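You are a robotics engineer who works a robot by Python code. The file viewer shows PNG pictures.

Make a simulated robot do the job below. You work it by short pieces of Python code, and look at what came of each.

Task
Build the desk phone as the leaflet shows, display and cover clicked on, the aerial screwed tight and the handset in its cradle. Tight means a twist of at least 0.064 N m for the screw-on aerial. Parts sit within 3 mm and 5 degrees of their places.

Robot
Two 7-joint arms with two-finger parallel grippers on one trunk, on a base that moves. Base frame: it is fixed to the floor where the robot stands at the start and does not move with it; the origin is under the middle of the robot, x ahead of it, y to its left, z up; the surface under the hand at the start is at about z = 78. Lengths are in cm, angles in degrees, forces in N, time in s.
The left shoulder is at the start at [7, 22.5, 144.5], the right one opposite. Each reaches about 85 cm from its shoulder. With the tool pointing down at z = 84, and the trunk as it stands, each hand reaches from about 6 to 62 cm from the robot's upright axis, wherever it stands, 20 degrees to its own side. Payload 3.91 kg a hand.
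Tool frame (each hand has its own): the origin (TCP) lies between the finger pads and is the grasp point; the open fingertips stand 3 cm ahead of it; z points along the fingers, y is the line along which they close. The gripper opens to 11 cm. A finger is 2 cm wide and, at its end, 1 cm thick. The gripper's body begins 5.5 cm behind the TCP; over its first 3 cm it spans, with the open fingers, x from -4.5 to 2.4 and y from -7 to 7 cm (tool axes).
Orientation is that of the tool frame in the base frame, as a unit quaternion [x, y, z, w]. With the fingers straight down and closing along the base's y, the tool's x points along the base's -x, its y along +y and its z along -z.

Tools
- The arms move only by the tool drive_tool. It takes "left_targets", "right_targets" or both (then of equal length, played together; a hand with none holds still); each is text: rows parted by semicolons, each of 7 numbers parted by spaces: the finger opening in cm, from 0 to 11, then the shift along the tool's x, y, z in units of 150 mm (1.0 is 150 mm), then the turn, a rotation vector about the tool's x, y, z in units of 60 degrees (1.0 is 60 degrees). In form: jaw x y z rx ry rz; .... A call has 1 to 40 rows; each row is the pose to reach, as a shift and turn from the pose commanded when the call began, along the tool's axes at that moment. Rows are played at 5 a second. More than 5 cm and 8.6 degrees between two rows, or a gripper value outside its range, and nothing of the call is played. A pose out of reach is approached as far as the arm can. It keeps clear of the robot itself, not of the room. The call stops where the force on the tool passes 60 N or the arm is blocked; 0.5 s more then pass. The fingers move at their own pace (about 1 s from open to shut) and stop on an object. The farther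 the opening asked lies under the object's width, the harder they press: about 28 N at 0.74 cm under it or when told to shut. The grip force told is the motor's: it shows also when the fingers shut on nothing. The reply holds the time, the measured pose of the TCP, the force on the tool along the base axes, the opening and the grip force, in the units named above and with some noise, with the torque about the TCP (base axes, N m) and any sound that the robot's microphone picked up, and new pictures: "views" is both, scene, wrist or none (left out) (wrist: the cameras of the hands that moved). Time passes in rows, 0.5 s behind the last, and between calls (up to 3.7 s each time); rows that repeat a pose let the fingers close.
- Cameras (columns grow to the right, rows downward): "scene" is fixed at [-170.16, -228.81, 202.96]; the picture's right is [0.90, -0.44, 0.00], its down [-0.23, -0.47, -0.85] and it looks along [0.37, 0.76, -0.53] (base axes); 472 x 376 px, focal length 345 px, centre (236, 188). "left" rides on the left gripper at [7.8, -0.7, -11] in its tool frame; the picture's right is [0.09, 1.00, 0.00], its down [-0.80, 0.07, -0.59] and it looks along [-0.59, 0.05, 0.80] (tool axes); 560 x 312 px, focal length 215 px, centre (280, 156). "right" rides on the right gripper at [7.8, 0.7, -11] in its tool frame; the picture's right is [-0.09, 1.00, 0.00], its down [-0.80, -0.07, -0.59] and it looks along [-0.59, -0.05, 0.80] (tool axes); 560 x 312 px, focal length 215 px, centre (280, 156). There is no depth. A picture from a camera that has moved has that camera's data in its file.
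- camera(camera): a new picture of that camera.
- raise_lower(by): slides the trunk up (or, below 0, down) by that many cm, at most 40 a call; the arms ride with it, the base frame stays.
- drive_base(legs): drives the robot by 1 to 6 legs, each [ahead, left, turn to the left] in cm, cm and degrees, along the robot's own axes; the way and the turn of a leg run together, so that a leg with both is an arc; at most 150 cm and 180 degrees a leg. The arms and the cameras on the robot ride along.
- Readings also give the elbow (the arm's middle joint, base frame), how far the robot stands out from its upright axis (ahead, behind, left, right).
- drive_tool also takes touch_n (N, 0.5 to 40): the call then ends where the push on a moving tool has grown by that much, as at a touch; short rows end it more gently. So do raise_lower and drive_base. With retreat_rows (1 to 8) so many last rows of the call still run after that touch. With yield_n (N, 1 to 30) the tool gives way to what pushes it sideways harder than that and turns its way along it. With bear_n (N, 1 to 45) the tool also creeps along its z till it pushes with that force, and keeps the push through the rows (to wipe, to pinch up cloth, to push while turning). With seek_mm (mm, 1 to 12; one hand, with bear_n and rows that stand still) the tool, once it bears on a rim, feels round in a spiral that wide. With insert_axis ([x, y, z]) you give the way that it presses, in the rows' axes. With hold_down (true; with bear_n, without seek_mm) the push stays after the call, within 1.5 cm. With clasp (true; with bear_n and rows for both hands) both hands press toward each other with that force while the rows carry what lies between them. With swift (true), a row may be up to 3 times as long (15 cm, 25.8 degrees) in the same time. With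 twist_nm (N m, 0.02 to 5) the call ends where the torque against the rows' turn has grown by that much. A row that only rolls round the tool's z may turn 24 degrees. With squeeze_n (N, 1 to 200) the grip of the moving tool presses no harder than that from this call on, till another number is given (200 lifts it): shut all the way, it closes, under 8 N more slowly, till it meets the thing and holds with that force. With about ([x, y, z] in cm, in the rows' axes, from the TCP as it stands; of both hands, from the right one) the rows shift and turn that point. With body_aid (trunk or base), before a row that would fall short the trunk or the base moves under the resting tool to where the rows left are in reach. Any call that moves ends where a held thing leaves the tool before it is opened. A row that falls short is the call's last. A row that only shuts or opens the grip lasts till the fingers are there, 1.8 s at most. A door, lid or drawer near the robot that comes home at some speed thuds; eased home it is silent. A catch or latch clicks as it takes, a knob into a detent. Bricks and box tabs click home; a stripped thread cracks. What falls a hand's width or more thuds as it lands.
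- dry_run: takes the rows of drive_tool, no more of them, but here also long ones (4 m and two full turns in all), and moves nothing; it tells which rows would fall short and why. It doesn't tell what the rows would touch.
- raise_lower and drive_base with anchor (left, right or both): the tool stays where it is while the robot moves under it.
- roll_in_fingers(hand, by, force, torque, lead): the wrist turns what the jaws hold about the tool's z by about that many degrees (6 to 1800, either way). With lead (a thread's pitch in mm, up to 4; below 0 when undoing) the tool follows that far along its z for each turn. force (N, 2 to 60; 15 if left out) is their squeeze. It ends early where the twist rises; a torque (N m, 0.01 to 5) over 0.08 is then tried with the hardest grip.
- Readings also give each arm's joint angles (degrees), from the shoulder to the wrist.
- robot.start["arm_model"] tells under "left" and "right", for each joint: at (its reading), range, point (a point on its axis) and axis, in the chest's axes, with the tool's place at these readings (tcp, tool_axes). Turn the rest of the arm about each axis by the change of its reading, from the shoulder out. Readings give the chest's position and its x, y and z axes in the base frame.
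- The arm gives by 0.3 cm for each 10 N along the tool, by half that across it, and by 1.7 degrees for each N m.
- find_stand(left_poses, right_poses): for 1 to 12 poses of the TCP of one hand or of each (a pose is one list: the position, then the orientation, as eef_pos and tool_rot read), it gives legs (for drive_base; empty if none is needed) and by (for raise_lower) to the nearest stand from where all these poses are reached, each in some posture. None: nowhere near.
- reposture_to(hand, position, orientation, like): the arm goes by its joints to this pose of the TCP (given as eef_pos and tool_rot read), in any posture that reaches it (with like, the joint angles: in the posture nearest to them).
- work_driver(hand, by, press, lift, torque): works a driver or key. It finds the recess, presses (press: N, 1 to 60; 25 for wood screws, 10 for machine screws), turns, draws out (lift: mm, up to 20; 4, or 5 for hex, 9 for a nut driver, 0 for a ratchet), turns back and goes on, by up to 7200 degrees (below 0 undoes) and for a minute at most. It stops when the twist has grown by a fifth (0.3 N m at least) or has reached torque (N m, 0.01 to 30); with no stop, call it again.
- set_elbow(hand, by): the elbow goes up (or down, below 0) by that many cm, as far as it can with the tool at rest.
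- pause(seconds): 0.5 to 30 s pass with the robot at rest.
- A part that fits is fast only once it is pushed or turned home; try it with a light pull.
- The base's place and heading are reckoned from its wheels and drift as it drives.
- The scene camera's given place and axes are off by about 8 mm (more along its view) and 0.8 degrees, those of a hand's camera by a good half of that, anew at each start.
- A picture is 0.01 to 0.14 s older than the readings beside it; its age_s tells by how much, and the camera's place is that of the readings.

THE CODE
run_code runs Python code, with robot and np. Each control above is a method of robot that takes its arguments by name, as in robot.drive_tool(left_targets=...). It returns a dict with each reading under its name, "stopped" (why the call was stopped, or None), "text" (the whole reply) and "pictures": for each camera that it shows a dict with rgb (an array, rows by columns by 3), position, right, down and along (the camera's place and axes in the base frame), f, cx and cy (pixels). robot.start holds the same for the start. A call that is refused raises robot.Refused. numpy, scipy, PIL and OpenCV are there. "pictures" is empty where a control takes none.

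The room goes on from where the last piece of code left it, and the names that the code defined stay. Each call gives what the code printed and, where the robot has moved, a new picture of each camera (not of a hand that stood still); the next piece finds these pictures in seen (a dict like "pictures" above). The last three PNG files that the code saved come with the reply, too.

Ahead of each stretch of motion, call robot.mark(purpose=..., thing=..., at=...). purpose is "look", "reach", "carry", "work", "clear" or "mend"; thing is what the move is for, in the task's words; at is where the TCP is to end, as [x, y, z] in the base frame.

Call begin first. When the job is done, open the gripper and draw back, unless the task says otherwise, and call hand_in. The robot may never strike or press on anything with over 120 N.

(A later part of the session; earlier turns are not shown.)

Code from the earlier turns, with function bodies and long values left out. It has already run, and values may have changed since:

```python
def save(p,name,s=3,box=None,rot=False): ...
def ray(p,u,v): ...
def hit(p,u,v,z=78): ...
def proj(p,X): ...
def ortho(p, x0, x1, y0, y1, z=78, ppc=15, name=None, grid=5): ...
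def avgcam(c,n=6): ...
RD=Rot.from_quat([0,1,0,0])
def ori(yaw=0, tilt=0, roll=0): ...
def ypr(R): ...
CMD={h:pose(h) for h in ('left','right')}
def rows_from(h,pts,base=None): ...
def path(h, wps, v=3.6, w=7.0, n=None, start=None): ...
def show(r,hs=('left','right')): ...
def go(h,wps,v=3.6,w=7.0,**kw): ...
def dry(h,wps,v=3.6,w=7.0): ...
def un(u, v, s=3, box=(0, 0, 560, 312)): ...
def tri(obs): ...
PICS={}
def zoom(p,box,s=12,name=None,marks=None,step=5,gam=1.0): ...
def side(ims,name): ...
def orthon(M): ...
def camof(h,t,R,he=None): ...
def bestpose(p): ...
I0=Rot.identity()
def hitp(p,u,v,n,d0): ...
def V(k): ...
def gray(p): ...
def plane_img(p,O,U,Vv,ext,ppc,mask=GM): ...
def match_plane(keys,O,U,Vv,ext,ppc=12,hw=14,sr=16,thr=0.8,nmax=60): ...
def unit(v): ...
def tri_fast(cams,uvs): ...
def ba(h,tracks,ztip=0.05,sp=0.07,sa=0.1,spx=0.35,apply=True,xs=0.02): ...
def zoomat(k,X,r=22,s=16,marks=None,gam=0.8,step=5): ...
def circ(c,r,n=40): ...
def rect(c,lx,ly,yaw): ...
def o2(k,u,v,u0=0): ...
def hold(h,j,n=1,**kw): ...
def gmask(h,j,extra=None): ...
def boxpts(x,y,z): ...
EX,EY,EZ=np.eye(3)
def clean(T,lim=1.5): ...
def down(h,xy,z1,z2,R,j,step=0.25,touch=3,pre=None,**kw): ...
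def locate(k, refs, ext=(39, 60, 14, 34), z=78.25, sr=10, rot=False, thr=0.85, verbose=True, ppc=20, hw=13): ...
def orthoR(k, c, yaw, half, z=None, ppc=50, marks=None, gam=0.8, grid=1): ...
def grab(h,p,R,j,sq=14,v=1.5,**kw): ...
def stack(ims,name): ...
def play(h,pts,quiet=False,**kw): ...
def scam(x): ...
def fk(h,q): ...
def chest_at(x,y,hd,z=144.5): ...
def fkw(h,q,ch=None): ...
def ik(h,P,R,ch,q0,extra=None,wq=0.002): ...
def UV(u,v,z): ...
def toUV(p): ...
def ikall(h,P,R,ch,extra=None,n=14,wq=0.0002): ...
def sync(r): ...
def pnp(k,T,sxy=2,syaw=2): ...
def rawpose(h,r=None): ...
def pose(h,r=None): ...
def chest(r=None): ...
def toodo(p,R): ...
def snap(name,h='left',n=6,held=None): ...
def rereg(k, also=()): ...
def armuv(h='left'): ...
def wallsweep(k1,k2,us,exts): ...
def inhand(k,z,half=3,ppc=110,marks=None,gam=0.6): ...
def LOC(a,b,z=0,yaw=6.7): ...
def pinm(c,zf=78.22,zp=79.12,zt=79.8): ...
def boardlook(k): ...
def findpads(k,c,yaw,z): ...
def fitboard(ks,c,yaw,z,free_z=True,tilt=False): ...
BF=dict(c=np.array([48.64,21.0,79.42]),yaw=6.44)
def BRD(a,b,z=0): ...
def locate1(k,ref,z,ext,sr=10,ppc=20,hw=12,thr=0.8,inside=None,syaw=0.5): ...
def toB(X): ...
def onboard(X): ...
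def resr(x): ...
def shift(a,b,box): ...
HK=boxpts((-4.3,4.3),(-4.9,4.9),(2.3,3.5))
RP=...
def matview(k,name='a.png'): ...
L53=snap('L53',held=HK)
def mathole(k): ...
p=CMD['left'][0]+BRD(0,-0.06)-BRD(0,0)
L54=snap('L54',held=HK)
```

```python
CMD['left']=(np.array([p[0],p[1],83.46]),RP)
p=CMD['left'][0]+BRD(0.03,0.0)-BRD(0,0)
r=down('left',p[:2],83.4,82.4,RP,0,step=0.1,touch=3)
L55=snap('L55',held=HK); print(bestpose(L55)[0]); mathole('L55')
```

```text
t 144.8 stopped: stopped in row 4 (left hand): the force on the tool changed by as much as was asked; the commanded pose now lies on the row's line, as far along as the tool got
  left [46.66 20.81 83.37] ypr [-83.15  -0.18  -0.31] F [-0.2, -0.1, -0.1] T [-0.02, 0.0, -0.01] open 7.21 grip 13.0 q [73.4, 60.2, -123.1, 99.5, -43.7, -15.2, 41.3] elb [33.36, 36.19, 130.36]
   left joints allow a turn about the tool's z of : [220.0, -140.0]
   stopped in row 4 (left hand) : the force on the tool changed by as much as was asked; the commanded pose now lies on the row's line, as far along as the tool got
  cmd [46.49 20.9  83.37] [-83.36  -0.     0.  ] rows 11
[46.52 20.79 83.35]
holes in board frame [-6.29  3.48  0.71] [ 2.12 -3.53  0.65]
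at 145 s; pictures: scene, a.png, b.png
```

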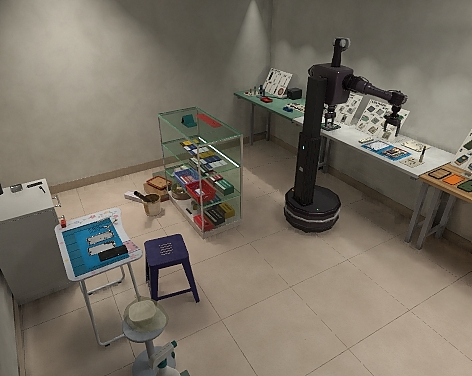

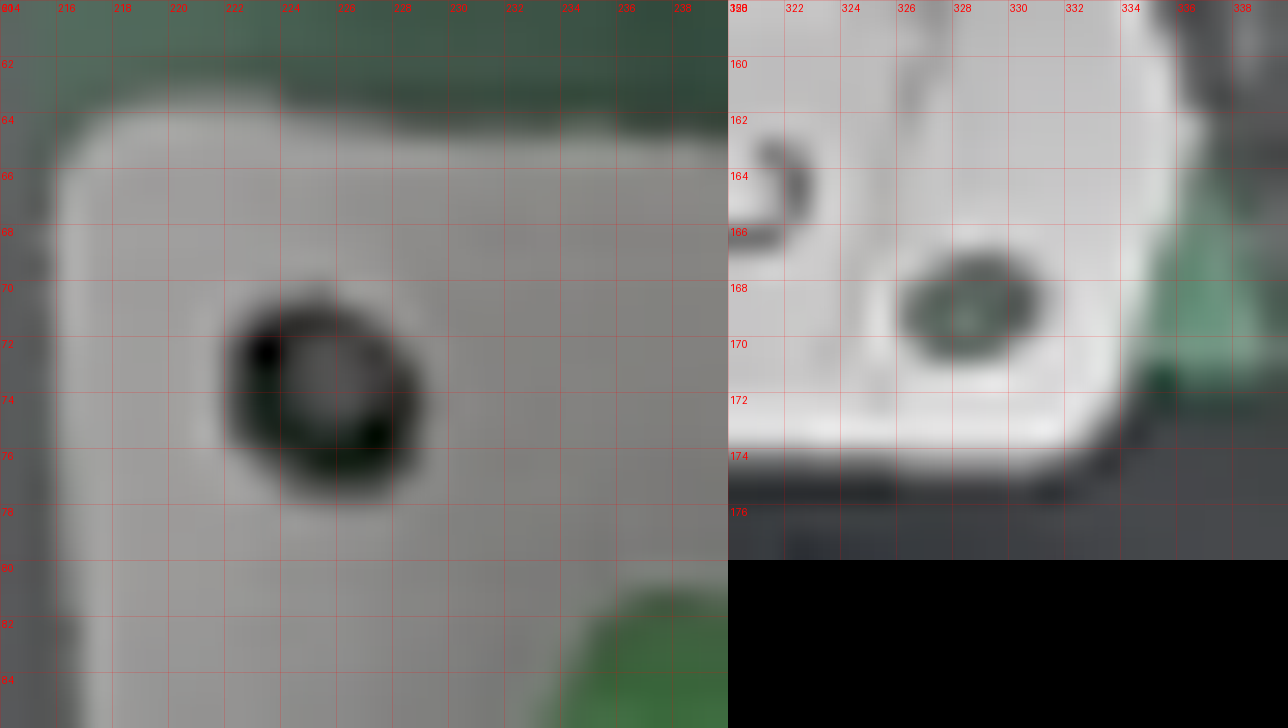

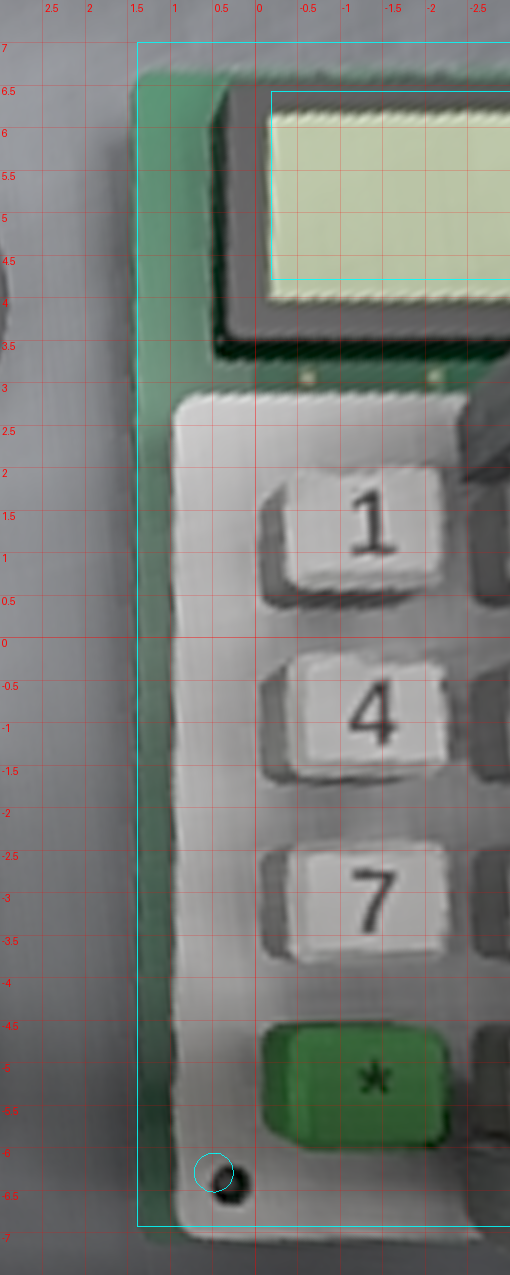

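```python
ims=[]
for k in('L52','L53','L54','L55'):
    a=PICS[k]['rgb']; print(k,a[167:171,327:331].mean((0,1)),a[167:170,336:338].mean((0,1))); print(a[166:172,325:332].mean(2).round())
    ims.append(zoom(PICS[k],(322,162,336,176),28,gam=0.7,step=2))
side(ims,'a.png')
# pins in the earlier board pictures
side([orthoR(k,BRD(*c,0.5),BF['yaw'],0.9,ppc=220,gam=0.5,grid=0.2) for k in('L42','L43') for c in((-6.2,3.55),(2.25,-3.55))],'b.png')
tc=camof('left',np.zeros(3),I0)
for z in(3.25,3.35): a=hitp(tc,225.6,74.3,EZ,z);b=hitp(tc,328.65,168.9,EZ,z); print(a,b,np.linalg.norm(a-b),np.degrees(np.arctan2((b-a)[0],(b-a)[1])))
orthoR('L55',BRD(0,0,0.3),BF['yaw'],(9.5,7),ppc=60,gam=0.7,grid=1).save('c.png')
```

```text
L52 [48.49 48.26 49.32] [18.25 19.22 20.67]
[[136. 147. 156. 157. 160. 178. 169.]
 [158. 151.  96.  48.  47.  94. 161.]
 [182.  77.  22.  11.   8.  32. 126.]
 [192.  67.   4.   8.   9.  56. 150.]
 [186. 136.  66.  52.  73. 153. 189.]
 [161. 177. 195. 187. 204. 193. 183.]]
L53 [55.07 60.26 57.58] [46.78 84.   63.42]
[[127. 144. 151. 151. 155. 169. 163.]
 [150. 144.  89.  46.  50.  88. 156.]
 [169.  81.  39.  39.  39.  43. 121.]
 [183.  65.  33.  48.  34.  53. 145.]
 [178. 127.  62.  49.  66. 143. 184.]
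 [151. 168. 189. 178. 193. 184. 180.]]
L54 [57.98 66.8  62.06] [51.17 89.67 68.33]
[[133. 148. 162. 175. 160. 179. 173.]
 [160. 154. 101.  55.  53.  94. 162.]
 [182.  88.  49.  41.  44.  42. 123.]
 [197.  69.  42.  60.  47.  51. 145.]
 [191. 132.  61.  53.  66. 139. 195.]
 [166. 179. 188. 190. 198. 191. 191.]]
L55 [59.35 65.26 61.83] [50.22 88.86 67.31]
[[136. 154. 160. 177. 161. 175. 172.]
 [159. 160. 103.  58.  53.  96. 162.]
 [180.  88.  44.  44.  42.  42. 123.]
 [193.  68.  44.  59.  40.  50. 142.]
 [190. 132.  59.  52.  69. 140. 194.]
 [160. 178. 181. 187. 206. 196. 189.]]
[ 3.48 -4.13  3.25] [-3.61  4.2   3.25] 10.939901253146509 -40.40869246191649
[ 3.45 -4.15  3.35] [-3.69  4.24  3.35] 11.017439604403576 -40.40869246191649
at 145 s; pictures: a.png, b.png, c.png
```

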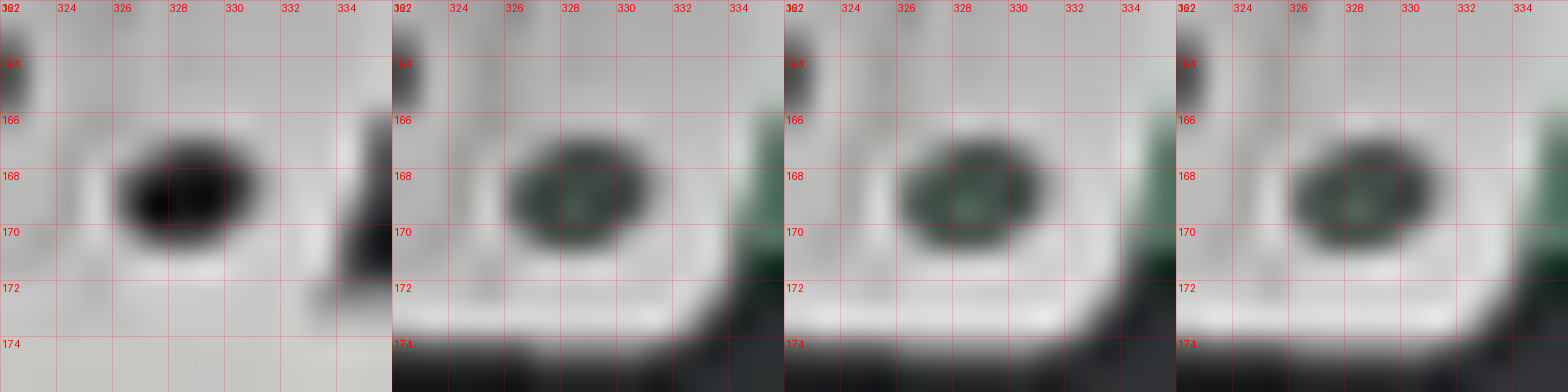

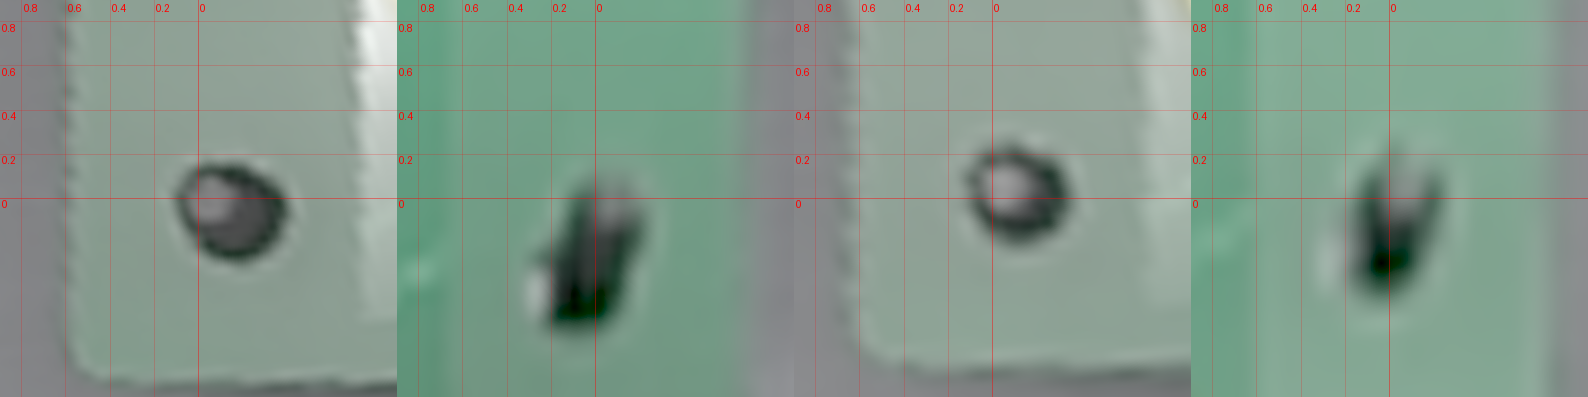

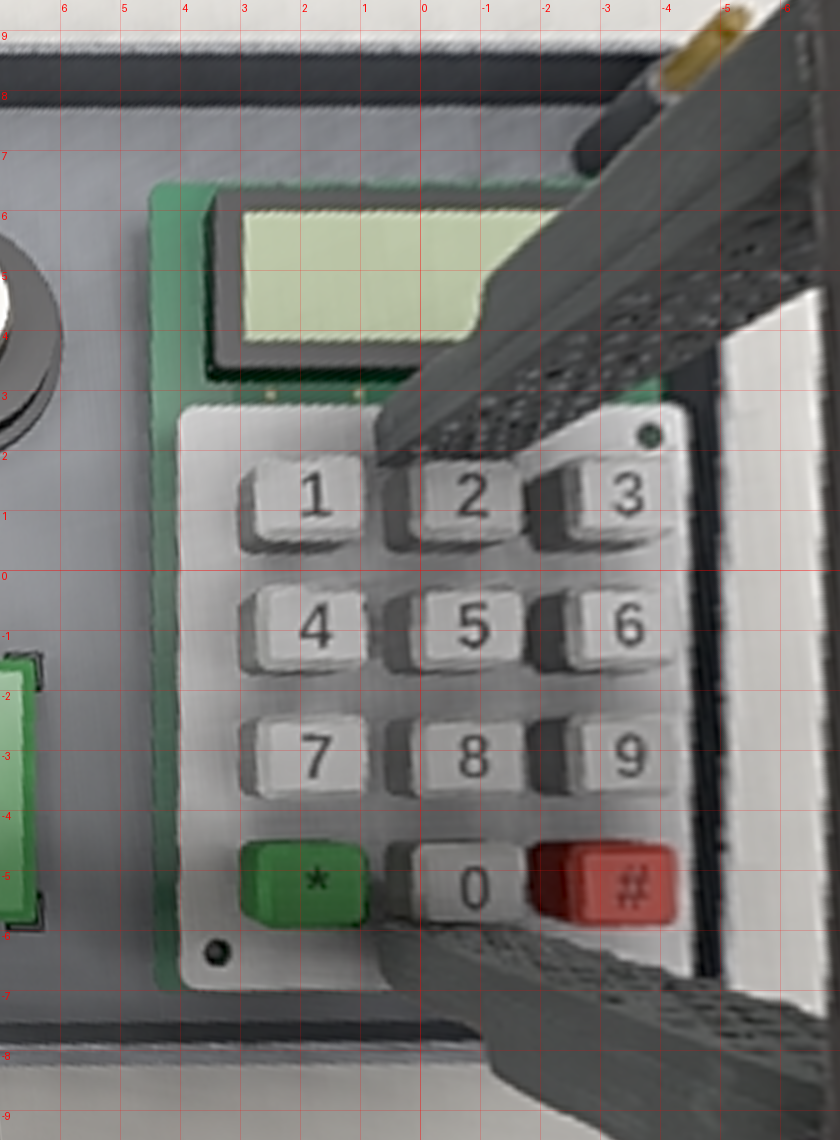

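```python
RP=ori(-83.0)
p=CMD['left'][0]+BRD(0.0,0.04)-BRD(0,0)
r=down('left',p[:2],83.3,82.4,RP,0,step=0.1,touch=4,pre=[((p[0],p[1],83.39),RP,0)])
L56=snap('L56',held=HK); print(bestpose(L56)[0]); mathole('L56')
```

```text
t 147.1 stopped: stopped in row 9 (left hand): the force on the tool changed by as much as was asked; the commanded pose now lies on the row's line, as far along as the tool got
  left [46.63 20.85 82.89] ypr [-83.15  -0.01  -0.16] F [0.4, 0.3, -0.1] T [0.01, -0.04, -0.04] open 7.21 grip 13.4 q [72.6, 59.8, -123.1, 98.7, -42.9, -15.2, 41.0] elb [33.04, 36.2, 129.94]
   left joints allow a turn about the tool's z of : [220.0, -140.0]
   stopped in row 9 (left hand) : the force on the tool changed by as much as was asked; the commanded pose now lies on the row's line, as far along as the tool got
  cmd [46.48 20.94 82.89] [-83.  -0.   0.] rows 11
[46.54 20.84 82.91]
holes in board frame [-6.26  3.52  0.26] [ 2.15 -3.5   0.23]
at 147 s; pictures: scene, left, a.png, b.png
```

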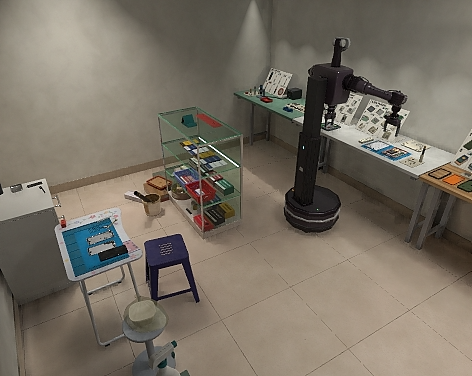

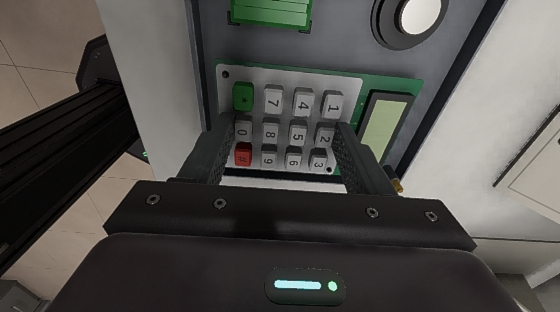

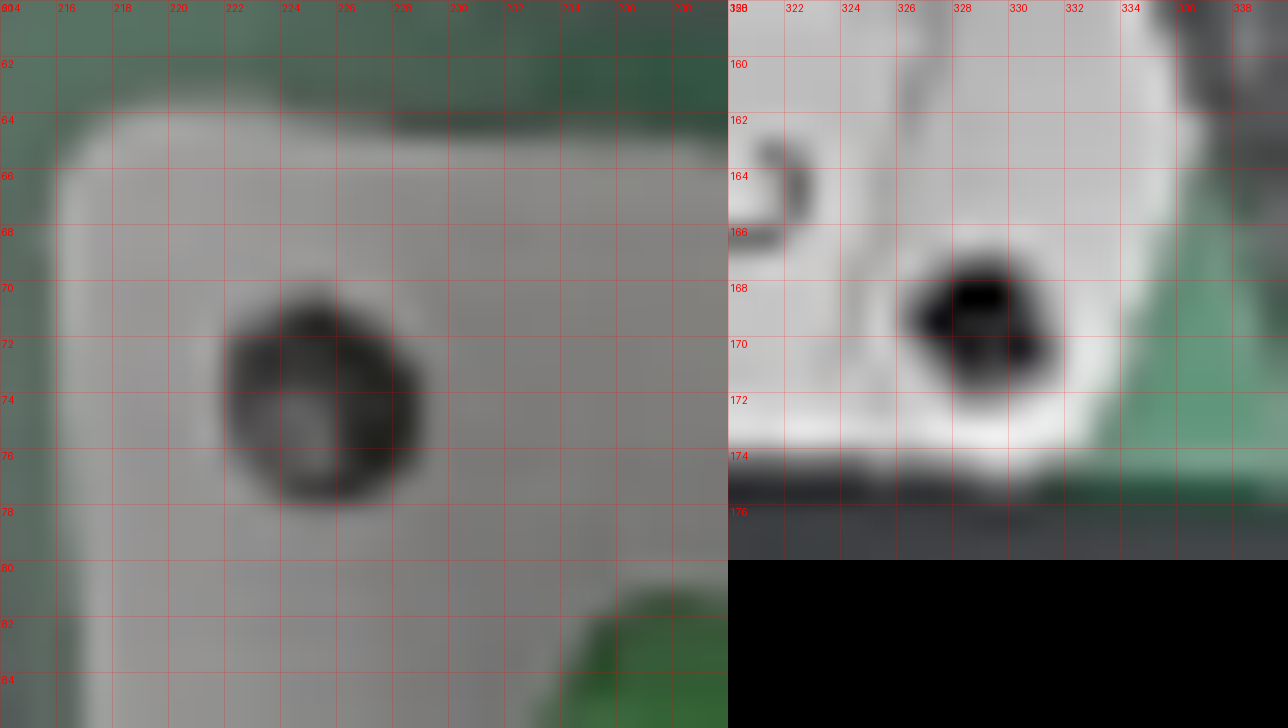

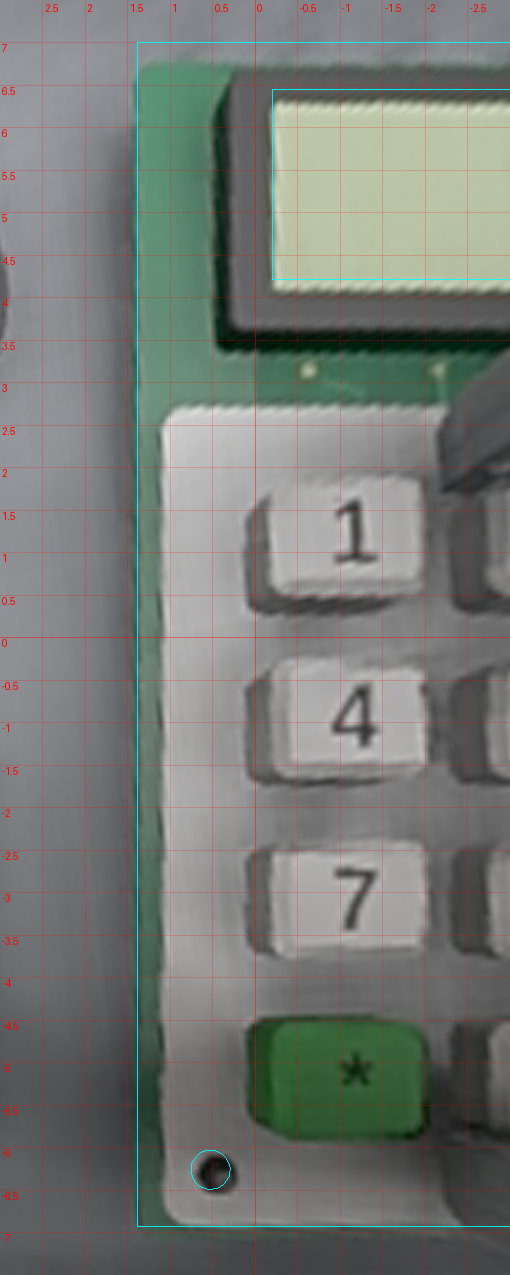

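```python
p=CMD['left'][0].copy()
robot.mark(purpose='clear',thing='key mat',at=[43,19,94])
r=hold('left',8.2,quiet=True)
r=go('left',[(p+[0,0,3],RP,8.2),((43,19,94),ori(-83,18),9)],v=3)
L57=snap('L57'); save(L57,'a.png',3,rot=True)
c,Cm=chest(); print(c)
def RF(x,y,z): 
    c,Cm=chest(); q=c+Cm@[x-0.6,y,0]; q[2]=z; return q
for last in [(30,8.5),(32,4),(36,4)]:
    pts=[(RF(52.7,-33.3,82.4),ori(96.6),6),(RF(45,-32,94),ori(80),0),(RF(27,-22,94),ori(6.6),0),(RF(*last,90),ori(6.6),0),(RF(*last,83.5),ori(6.6),0)]
    print(last,robot.dry_run(right_targets=rows_from('right',pts))['text'])
```

```text
t 150.0 stopped: None
  left [42.98 18.92 93.77] ypr [-83.2   18.1    0.29] F [1.1, 0.8, 0.3] T [0.02, 0.0, -0.01] open 8.79 grip 0.0 q [80.6, 85.5, -116.9, 118.9, -47.2, -2.4, 32.7] elb [21.4, 40.94, 134.4]
   left joints allow a turn about the tool's z of : [200.0, -140.0]
  cmd [43. 19. 94.] [-83.  18.  -0.] rows 6
[ 11.81 -11.5  135.9 ]
(30, 8.5) every row is in reach
(32, 4) every row is in reach
(36, 4) every row is in reach
at 150 s; pictures: scene, left, a.png
```

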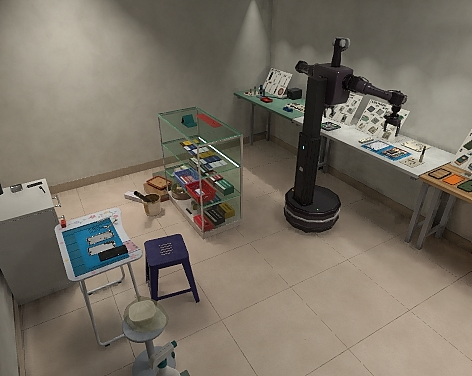

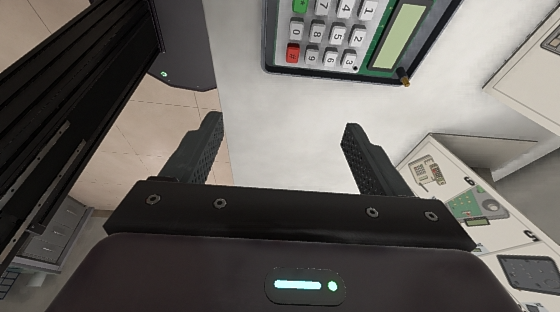

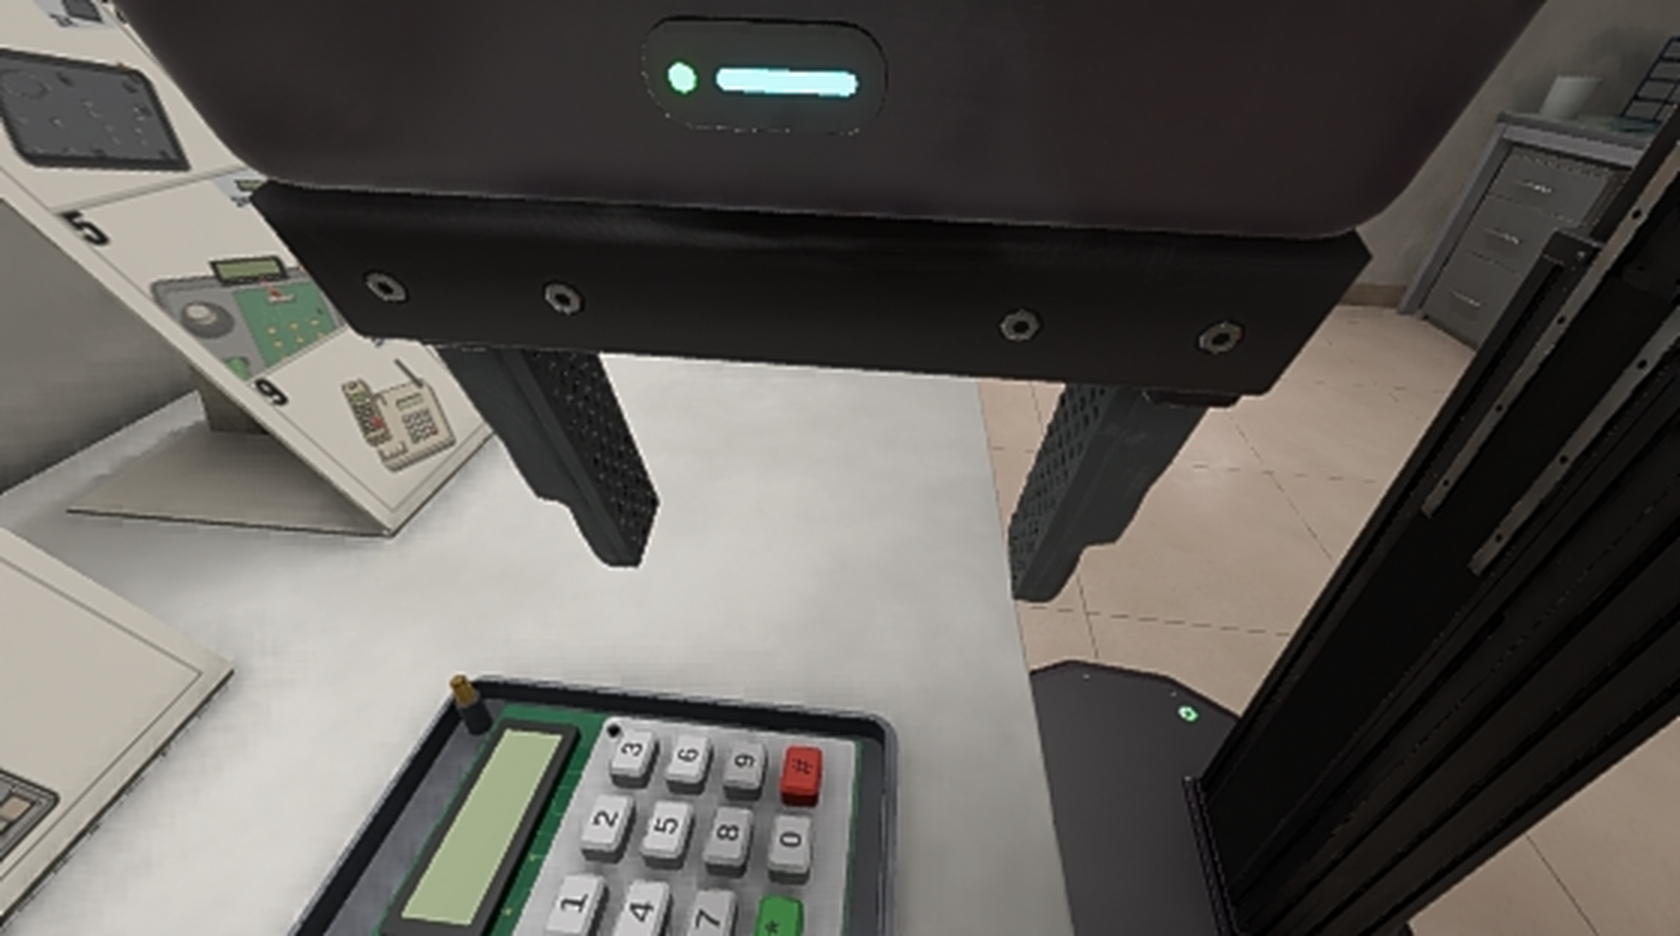

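```python
robot.mark(purpose='reach',thing='cover',at=[82.7,-53.3,82.4])
r=robot.drive_base(legs=[[19,-8.5,0]]); sync(r)
RC=ori(96.6)
wps=[((81.5,-53.3,90),ori(88),8.5),((82.7,-53.3,86),RC,8)]
d=dry('right',wps)
if 'every row' in d['text']:
    r=go('right',wps)
    R4=snap('R4','right'); print(bestpose(R4)[0])
    orthoR('R4',(87.2,-46.2,79.2),96.6,(11,10),ppc=50,gam=1.3).save('a.png'); save(R4,'b.png',3,rot=True)
```

```text
t 152.4 stopped: None
  left [61.67 11.11 93.89] ypr [-83.11  18.11   0.27] F [-0.2, 0.1, -0.3] T [0.01, -0.03, -0.02] open 8.79 grip 0.1 q [80.6, 85.6, -116.9, 119.0, -47.2, -2.5, 32.7] elb [40.21, 32.92, 134.17]
  right [ 74.74 -51.1   97.17] ypr [ 0.94 -0.23  0.  ] F [-0.5, 0.2, 0.0] T [0.01, -0.02, -0.03] open 11.01 grip 0.1 q [68.4, 63.5, -85.5, 98.9, -76.6, -11.7, 123.7] elb [51.44, -67.56, 130.67]
{'robot x, y, heading': [29.93, -19.3, 0.6], 'chest position': [30.21, -19.35, 135.95], 'stands out': [50.6, 26.5, 59.1, 55.3]}
16 rows: every row is in reach
t 156.6 stopped: None
  right [ 82.64 -53.47  86.08] ypr [96.53  0.08 -0.09] F [-0.2, 0.1, -0.4] T [0.0, -0.04, 0.03] open 8.01 grip 0.0 q [67.9, 44.4, -100.2, 63.0, -59.8, -2.8, 13.7] elb [58.37, -61.15, 126.93]
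   right joints allow a turn about the tool's z of : [180.0, -210.0]
  cmd [ 82.7 -53.3  86. ] [96.6 -0.   0. ] rows 16
[ 82.63 -53.44  86.02]
at 157 s; pictures: scene, right, left, a.png, b.png
```

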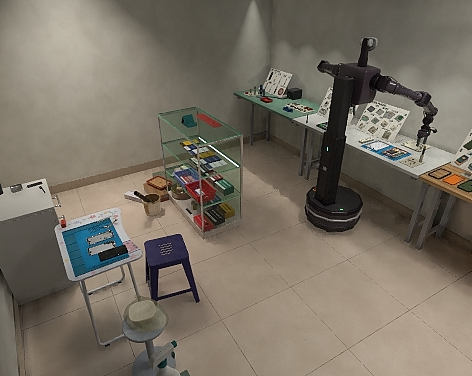

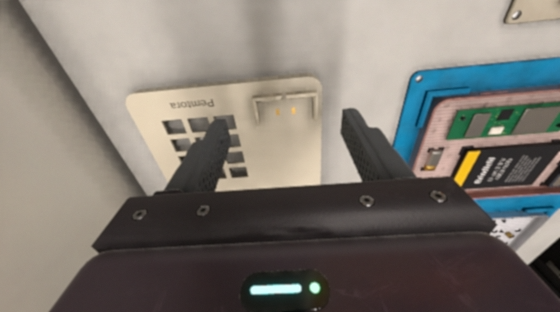

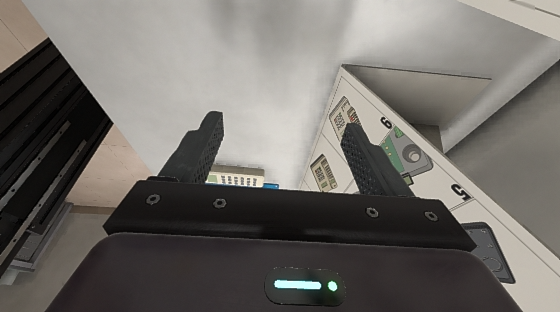

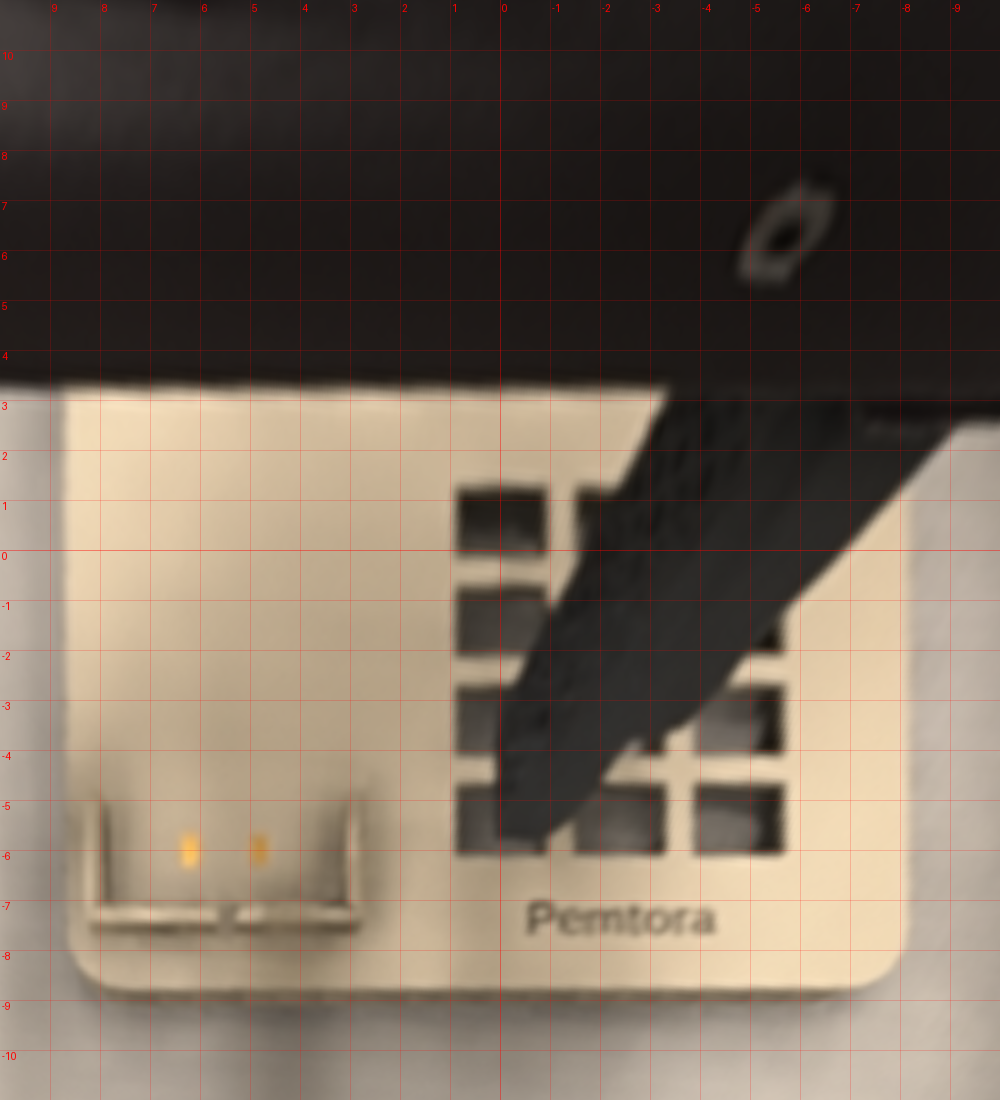

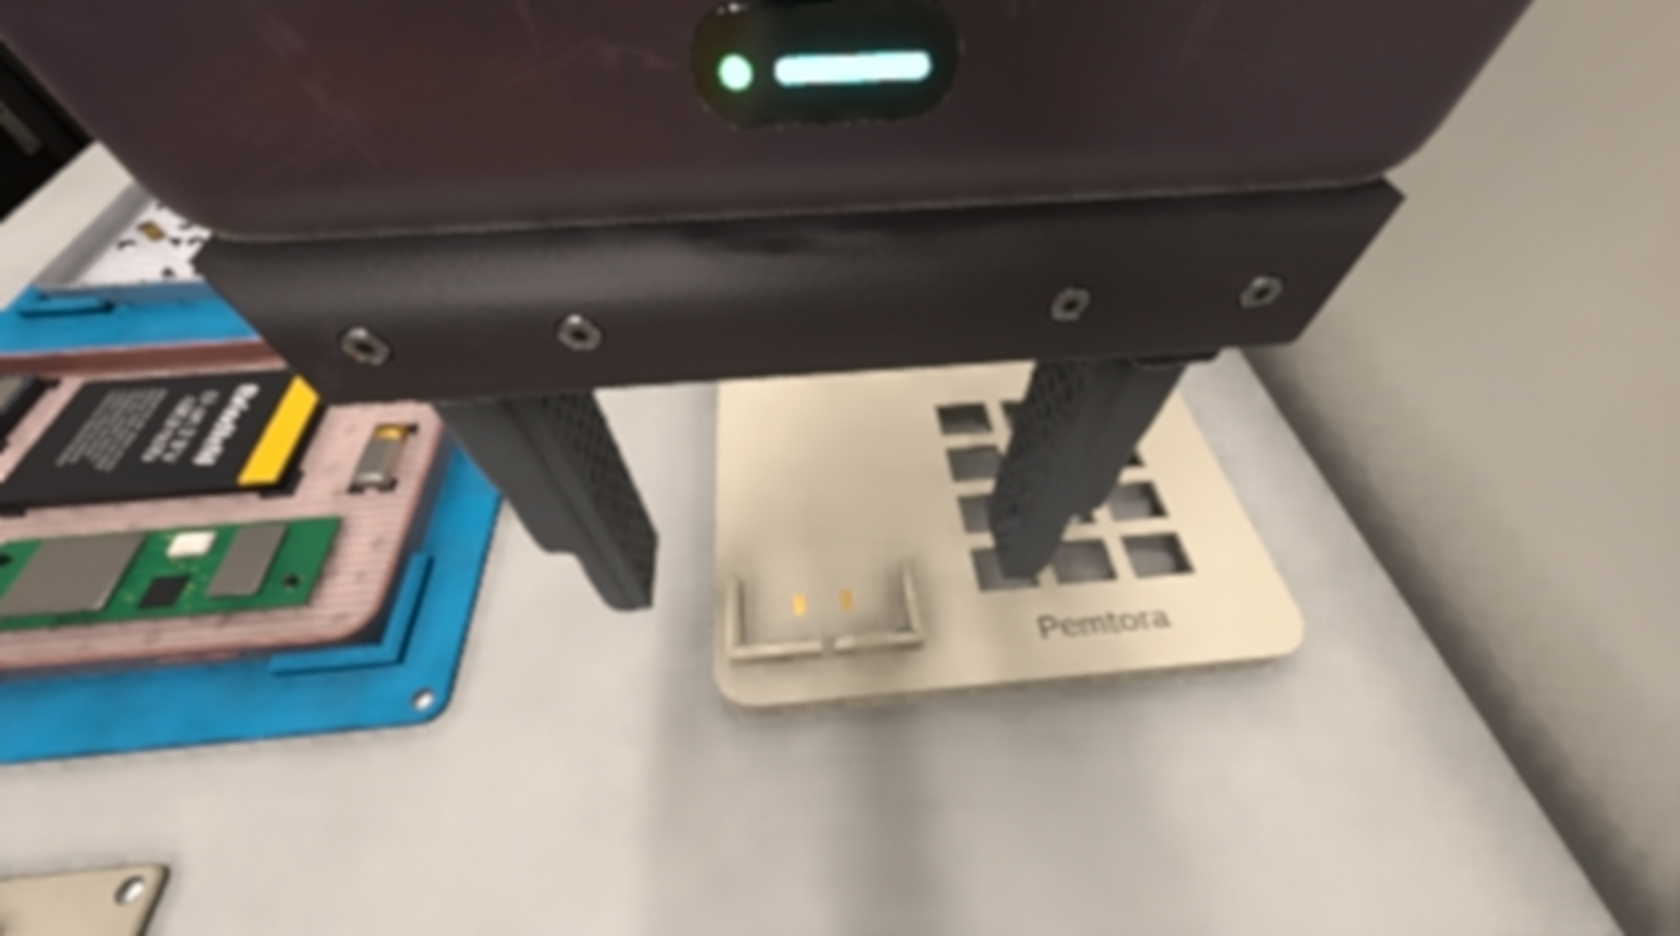

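```python
p=CMD['right'][0]+[-0.15,0.2,0]
r=down('right',p[:2],82.8,81.8,RC,6.8,step=0.2,touch=3,pre=[((p[0],p[1],84.2),RC,7)])
if r['stopped']:
    p=np.array([p[0],p[1],CMD['right'][0][2]]); CMD['right']=(p.copy(),RC); p[2]+=0.1
    r=play('right',[(p,RC,6.8),(p,RC,0)],squeeze_n=200)
    HC=boxpts((-16,2.6),(-14,3.3),(2.3,4.5))
    R5=snap('R5','right',held=HC); print(bestpose(R5)[0])
    if 5.0<r['right_opening']<5.8:
        robot.mark(purpose='carry',thing='cover',at=[41.9,28.3,83.6])
        r=go('right',[(p+[0,0,3],RC,0)],v=1.0)
        R6_=snap('R6','right',held=HC); print(shift(R5,R6_,(130,125,235,185)),shift(R5,R6_,(150,110,215,135)))
        side([zoom(R5,(70,70,350,210),3,gam=1.3,step=20),zoom(R6_,(70,70,350,210),3,gam=1.3,step=20)],'a.png')
```

```text
t 159.6 stopped: stopped in row 7 (right hand): the force on the tool changed by as much as was asked; the commanded pose now lies on the row's line, as far along as the tool got
  right [ 82.64 -53.14  82.23] ypr [96.69 -0.15  0.17] F [-0.4, 0.1, -0.5] T [-0.01, 0.01, -0.02] open 6.7 grip 0.0 q [63.9, 40.0, -100.9, 55.8, -56.0, -1.6, 11.7] elb [58.83, -59.32, 124.94]
   right joints allow a turn about the tool's z of : [360.0, -210.0]
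   stopped in row 7 (right hand) : the force on the tool changed by as much as was asked; the commanded pose now lies on the row's line, as far along as the tool got
  cmd [ 82.55 -53.1   82.23] [96.6 -0.   0. ] rows 7
t 160.9 stopped: None
  right [ 82.66 -53.11  82.28] ypr [96.69 -0.09 -0.08] F [0.1, 0.3, -0.3] T [-0.06, 0.04, 0.02] open 5.35 grip 27.9 q [63.9, 40.3, -100.8, 56.3, -55.8, -2.1, 11.8] elb [58.68, -59.49, 124.69]
   right joints allow a turn about the tool's z of : [360.0, -210.0]
  cmd [ 82.55 -53.1   82.33] [96.6 -0.   0. ] rows 2
[ 82.58 -53.07  82.28]
t 162.4 stopped: None
  right [ 82.55 -53.    85.45] ypr [96.69 -0.09 -0.08] F [-0.3, -0.4, -0.8] T [-0.07, 0.06, 0.02] open 5.35 grip 28.4 q [66.7, 43.9, -99.4, 62.6, -59.4, -3.7, 13.6] elb [58.11, -61.08, 126.69]
   right joints allow a turn about the tool's z of : [180.0, -210.0]
  cmd [ 82.55 -53.1   85.33] [96.6 -0.   0. ] rows 5
[ 0.49 -0.18] [-0.09  0.05]
at 162 s; pictures: scene, right, a.png
```

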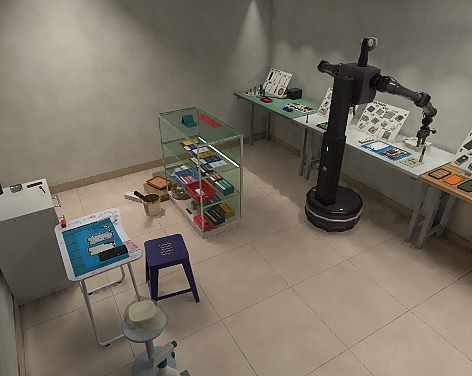

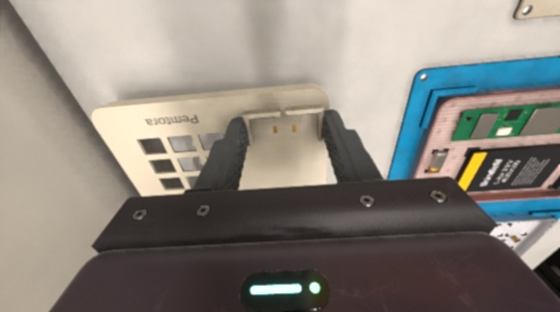

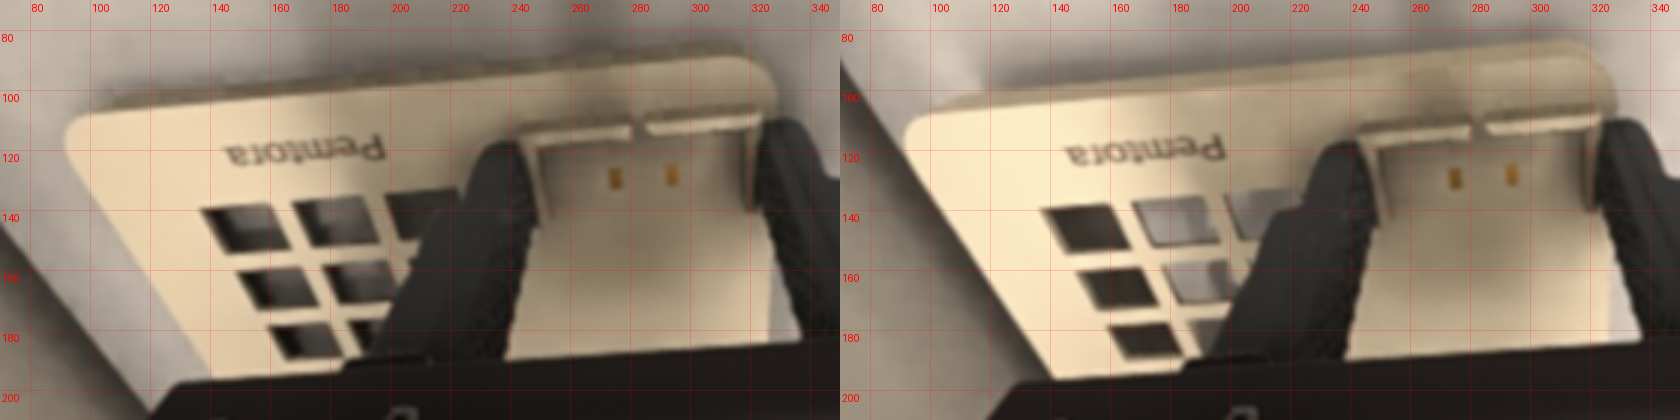

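```python
RC0=ori(6.5)
wps=[((80,-53.5,90.5),ori(94),0),((66,-51,93),ori(60),0),((59,-42,92),RC0,0)]
d=dry('right',wps,v=3,w=6)
if 'every row' in d['text']:
    r=go('right',wps,v=3,w=6)
    R7=snap('R7','right',held=HC); print(shift(R5,R7,(150,110,215,135)))
    if not r['stopped'] and r['right_opening']>5:
        r=robot.drive_base(legs=[[-18,39.5,0]]); sync(r)
        L58=snap('L58'); R8=snap('R8','right',held=HC); print(shift(R5,R8,(150,110,215,135)))
        save(L58,'a.png',3,rot=True)
```

```text
19 rows: every row is in reach
t 166.7 stopped: None
  right [ 58.85 -42.    91.74] ypr [ 6.44  0.22 -0.24] F [0.0, 0.1, -0.8] T [0.01, 0.04, 0.05] open 5.35 grip 28.2 q [56.8, 65.3, -94.9, 125.0, -67.0, -31.2, 138.4] elb [49.37, -68.2, 127.95]
   right joints allow a turn about the tool's z of : [30.0, -320.0]
  cmd [ 59. -42.  92.] [ 6.5 -0.   0. ] rows 19
[0.07 0.01]
t 169.9 stopped: None
  left [42.9  50.25 93.9 ] ypr [-83.25  18.1    0.13] F [0.4, 0.3, 0.0] T [0.02, -0.01, -0.01] open 8.79 grip 0.0 q [80.6, 85.5, -116.9, 118.9, -47.3, -2.4, 32.8] elb [21.72, 72.0, 133.89]
  right [40.02 -3.03 91.89] ypr [ 6.21  0.34 -0.13] F [-0.7, -0.1, -1.1] T [0.0, 0.05, 0.01] open 5.35 grip 27.9 q [56.9, 65.2, -94.9, 125.2, -67.1, -31.2, 138.6] elb [30.42, -29.17, 127.68]
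{'robot x, y, heading': [11.44, 19.72, 0.4], 'chest position': [11.47, 19.84, 135.82], 'stands out': [37.9, 26.5, 59.2, 55.5]}
[0.15 0.1 ]
at 170 s; pictures: scene, right, left, a.png
```

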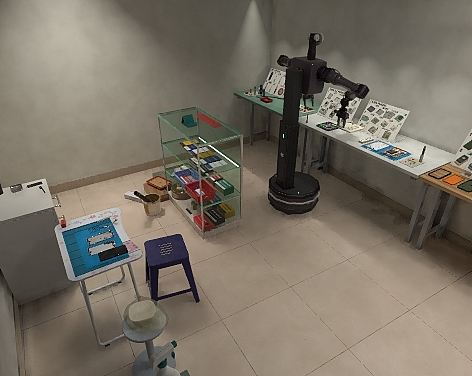

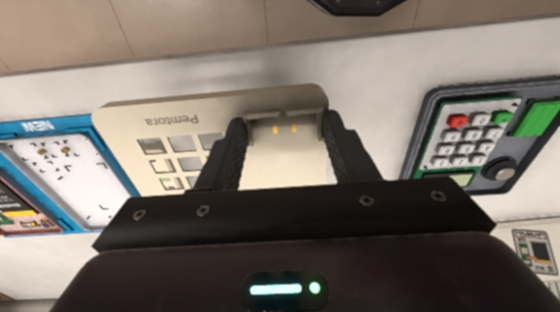

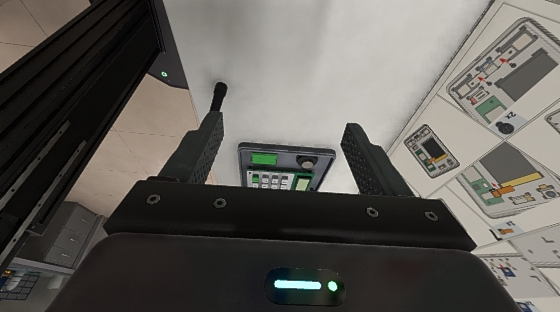

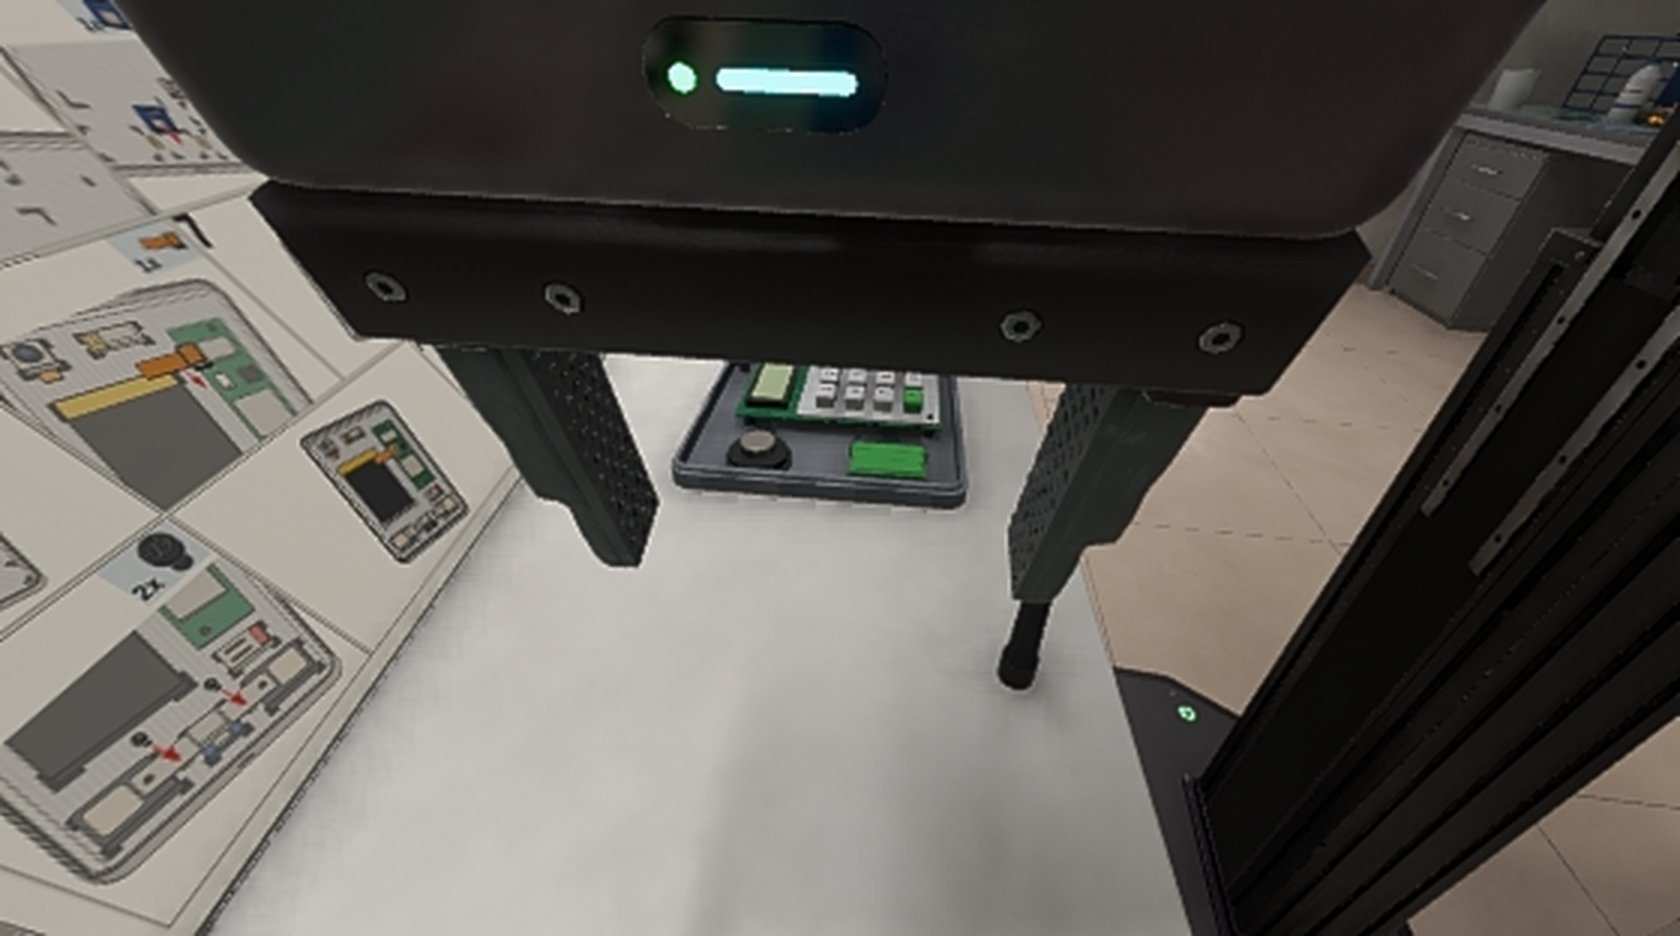

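```python
KEYS=[(a-0.13,b) for a in(-5,-3,-1,1) for b in(2.39,0,-2.39)]
def phonemarks(): return [rect(BRD(a,b,1.1),1.27,1.65,BF['yaw']) for a,b in KEYS]+[rect(BRD(4.83,0,0.62),2.13,6.02,BF['yaw'])]
side([orthoR(k,BRD(0,2.6,1.1),BF['yaw'],(11,10.5),ppc=27,gam=0.7,marks=phonemarks()) for k in('L57','L58','R8')],'a.png')
q=camof('right',np.zeros(3),RD); q['rgb']=R8['rgb']
orthoR(q,(1.5,-5.3,-3.08),0,(5.5,9.5),ppc=85,gam=1.3).save('b.png')
```

```text
at 170 s; pictures: a.png, b.png
```

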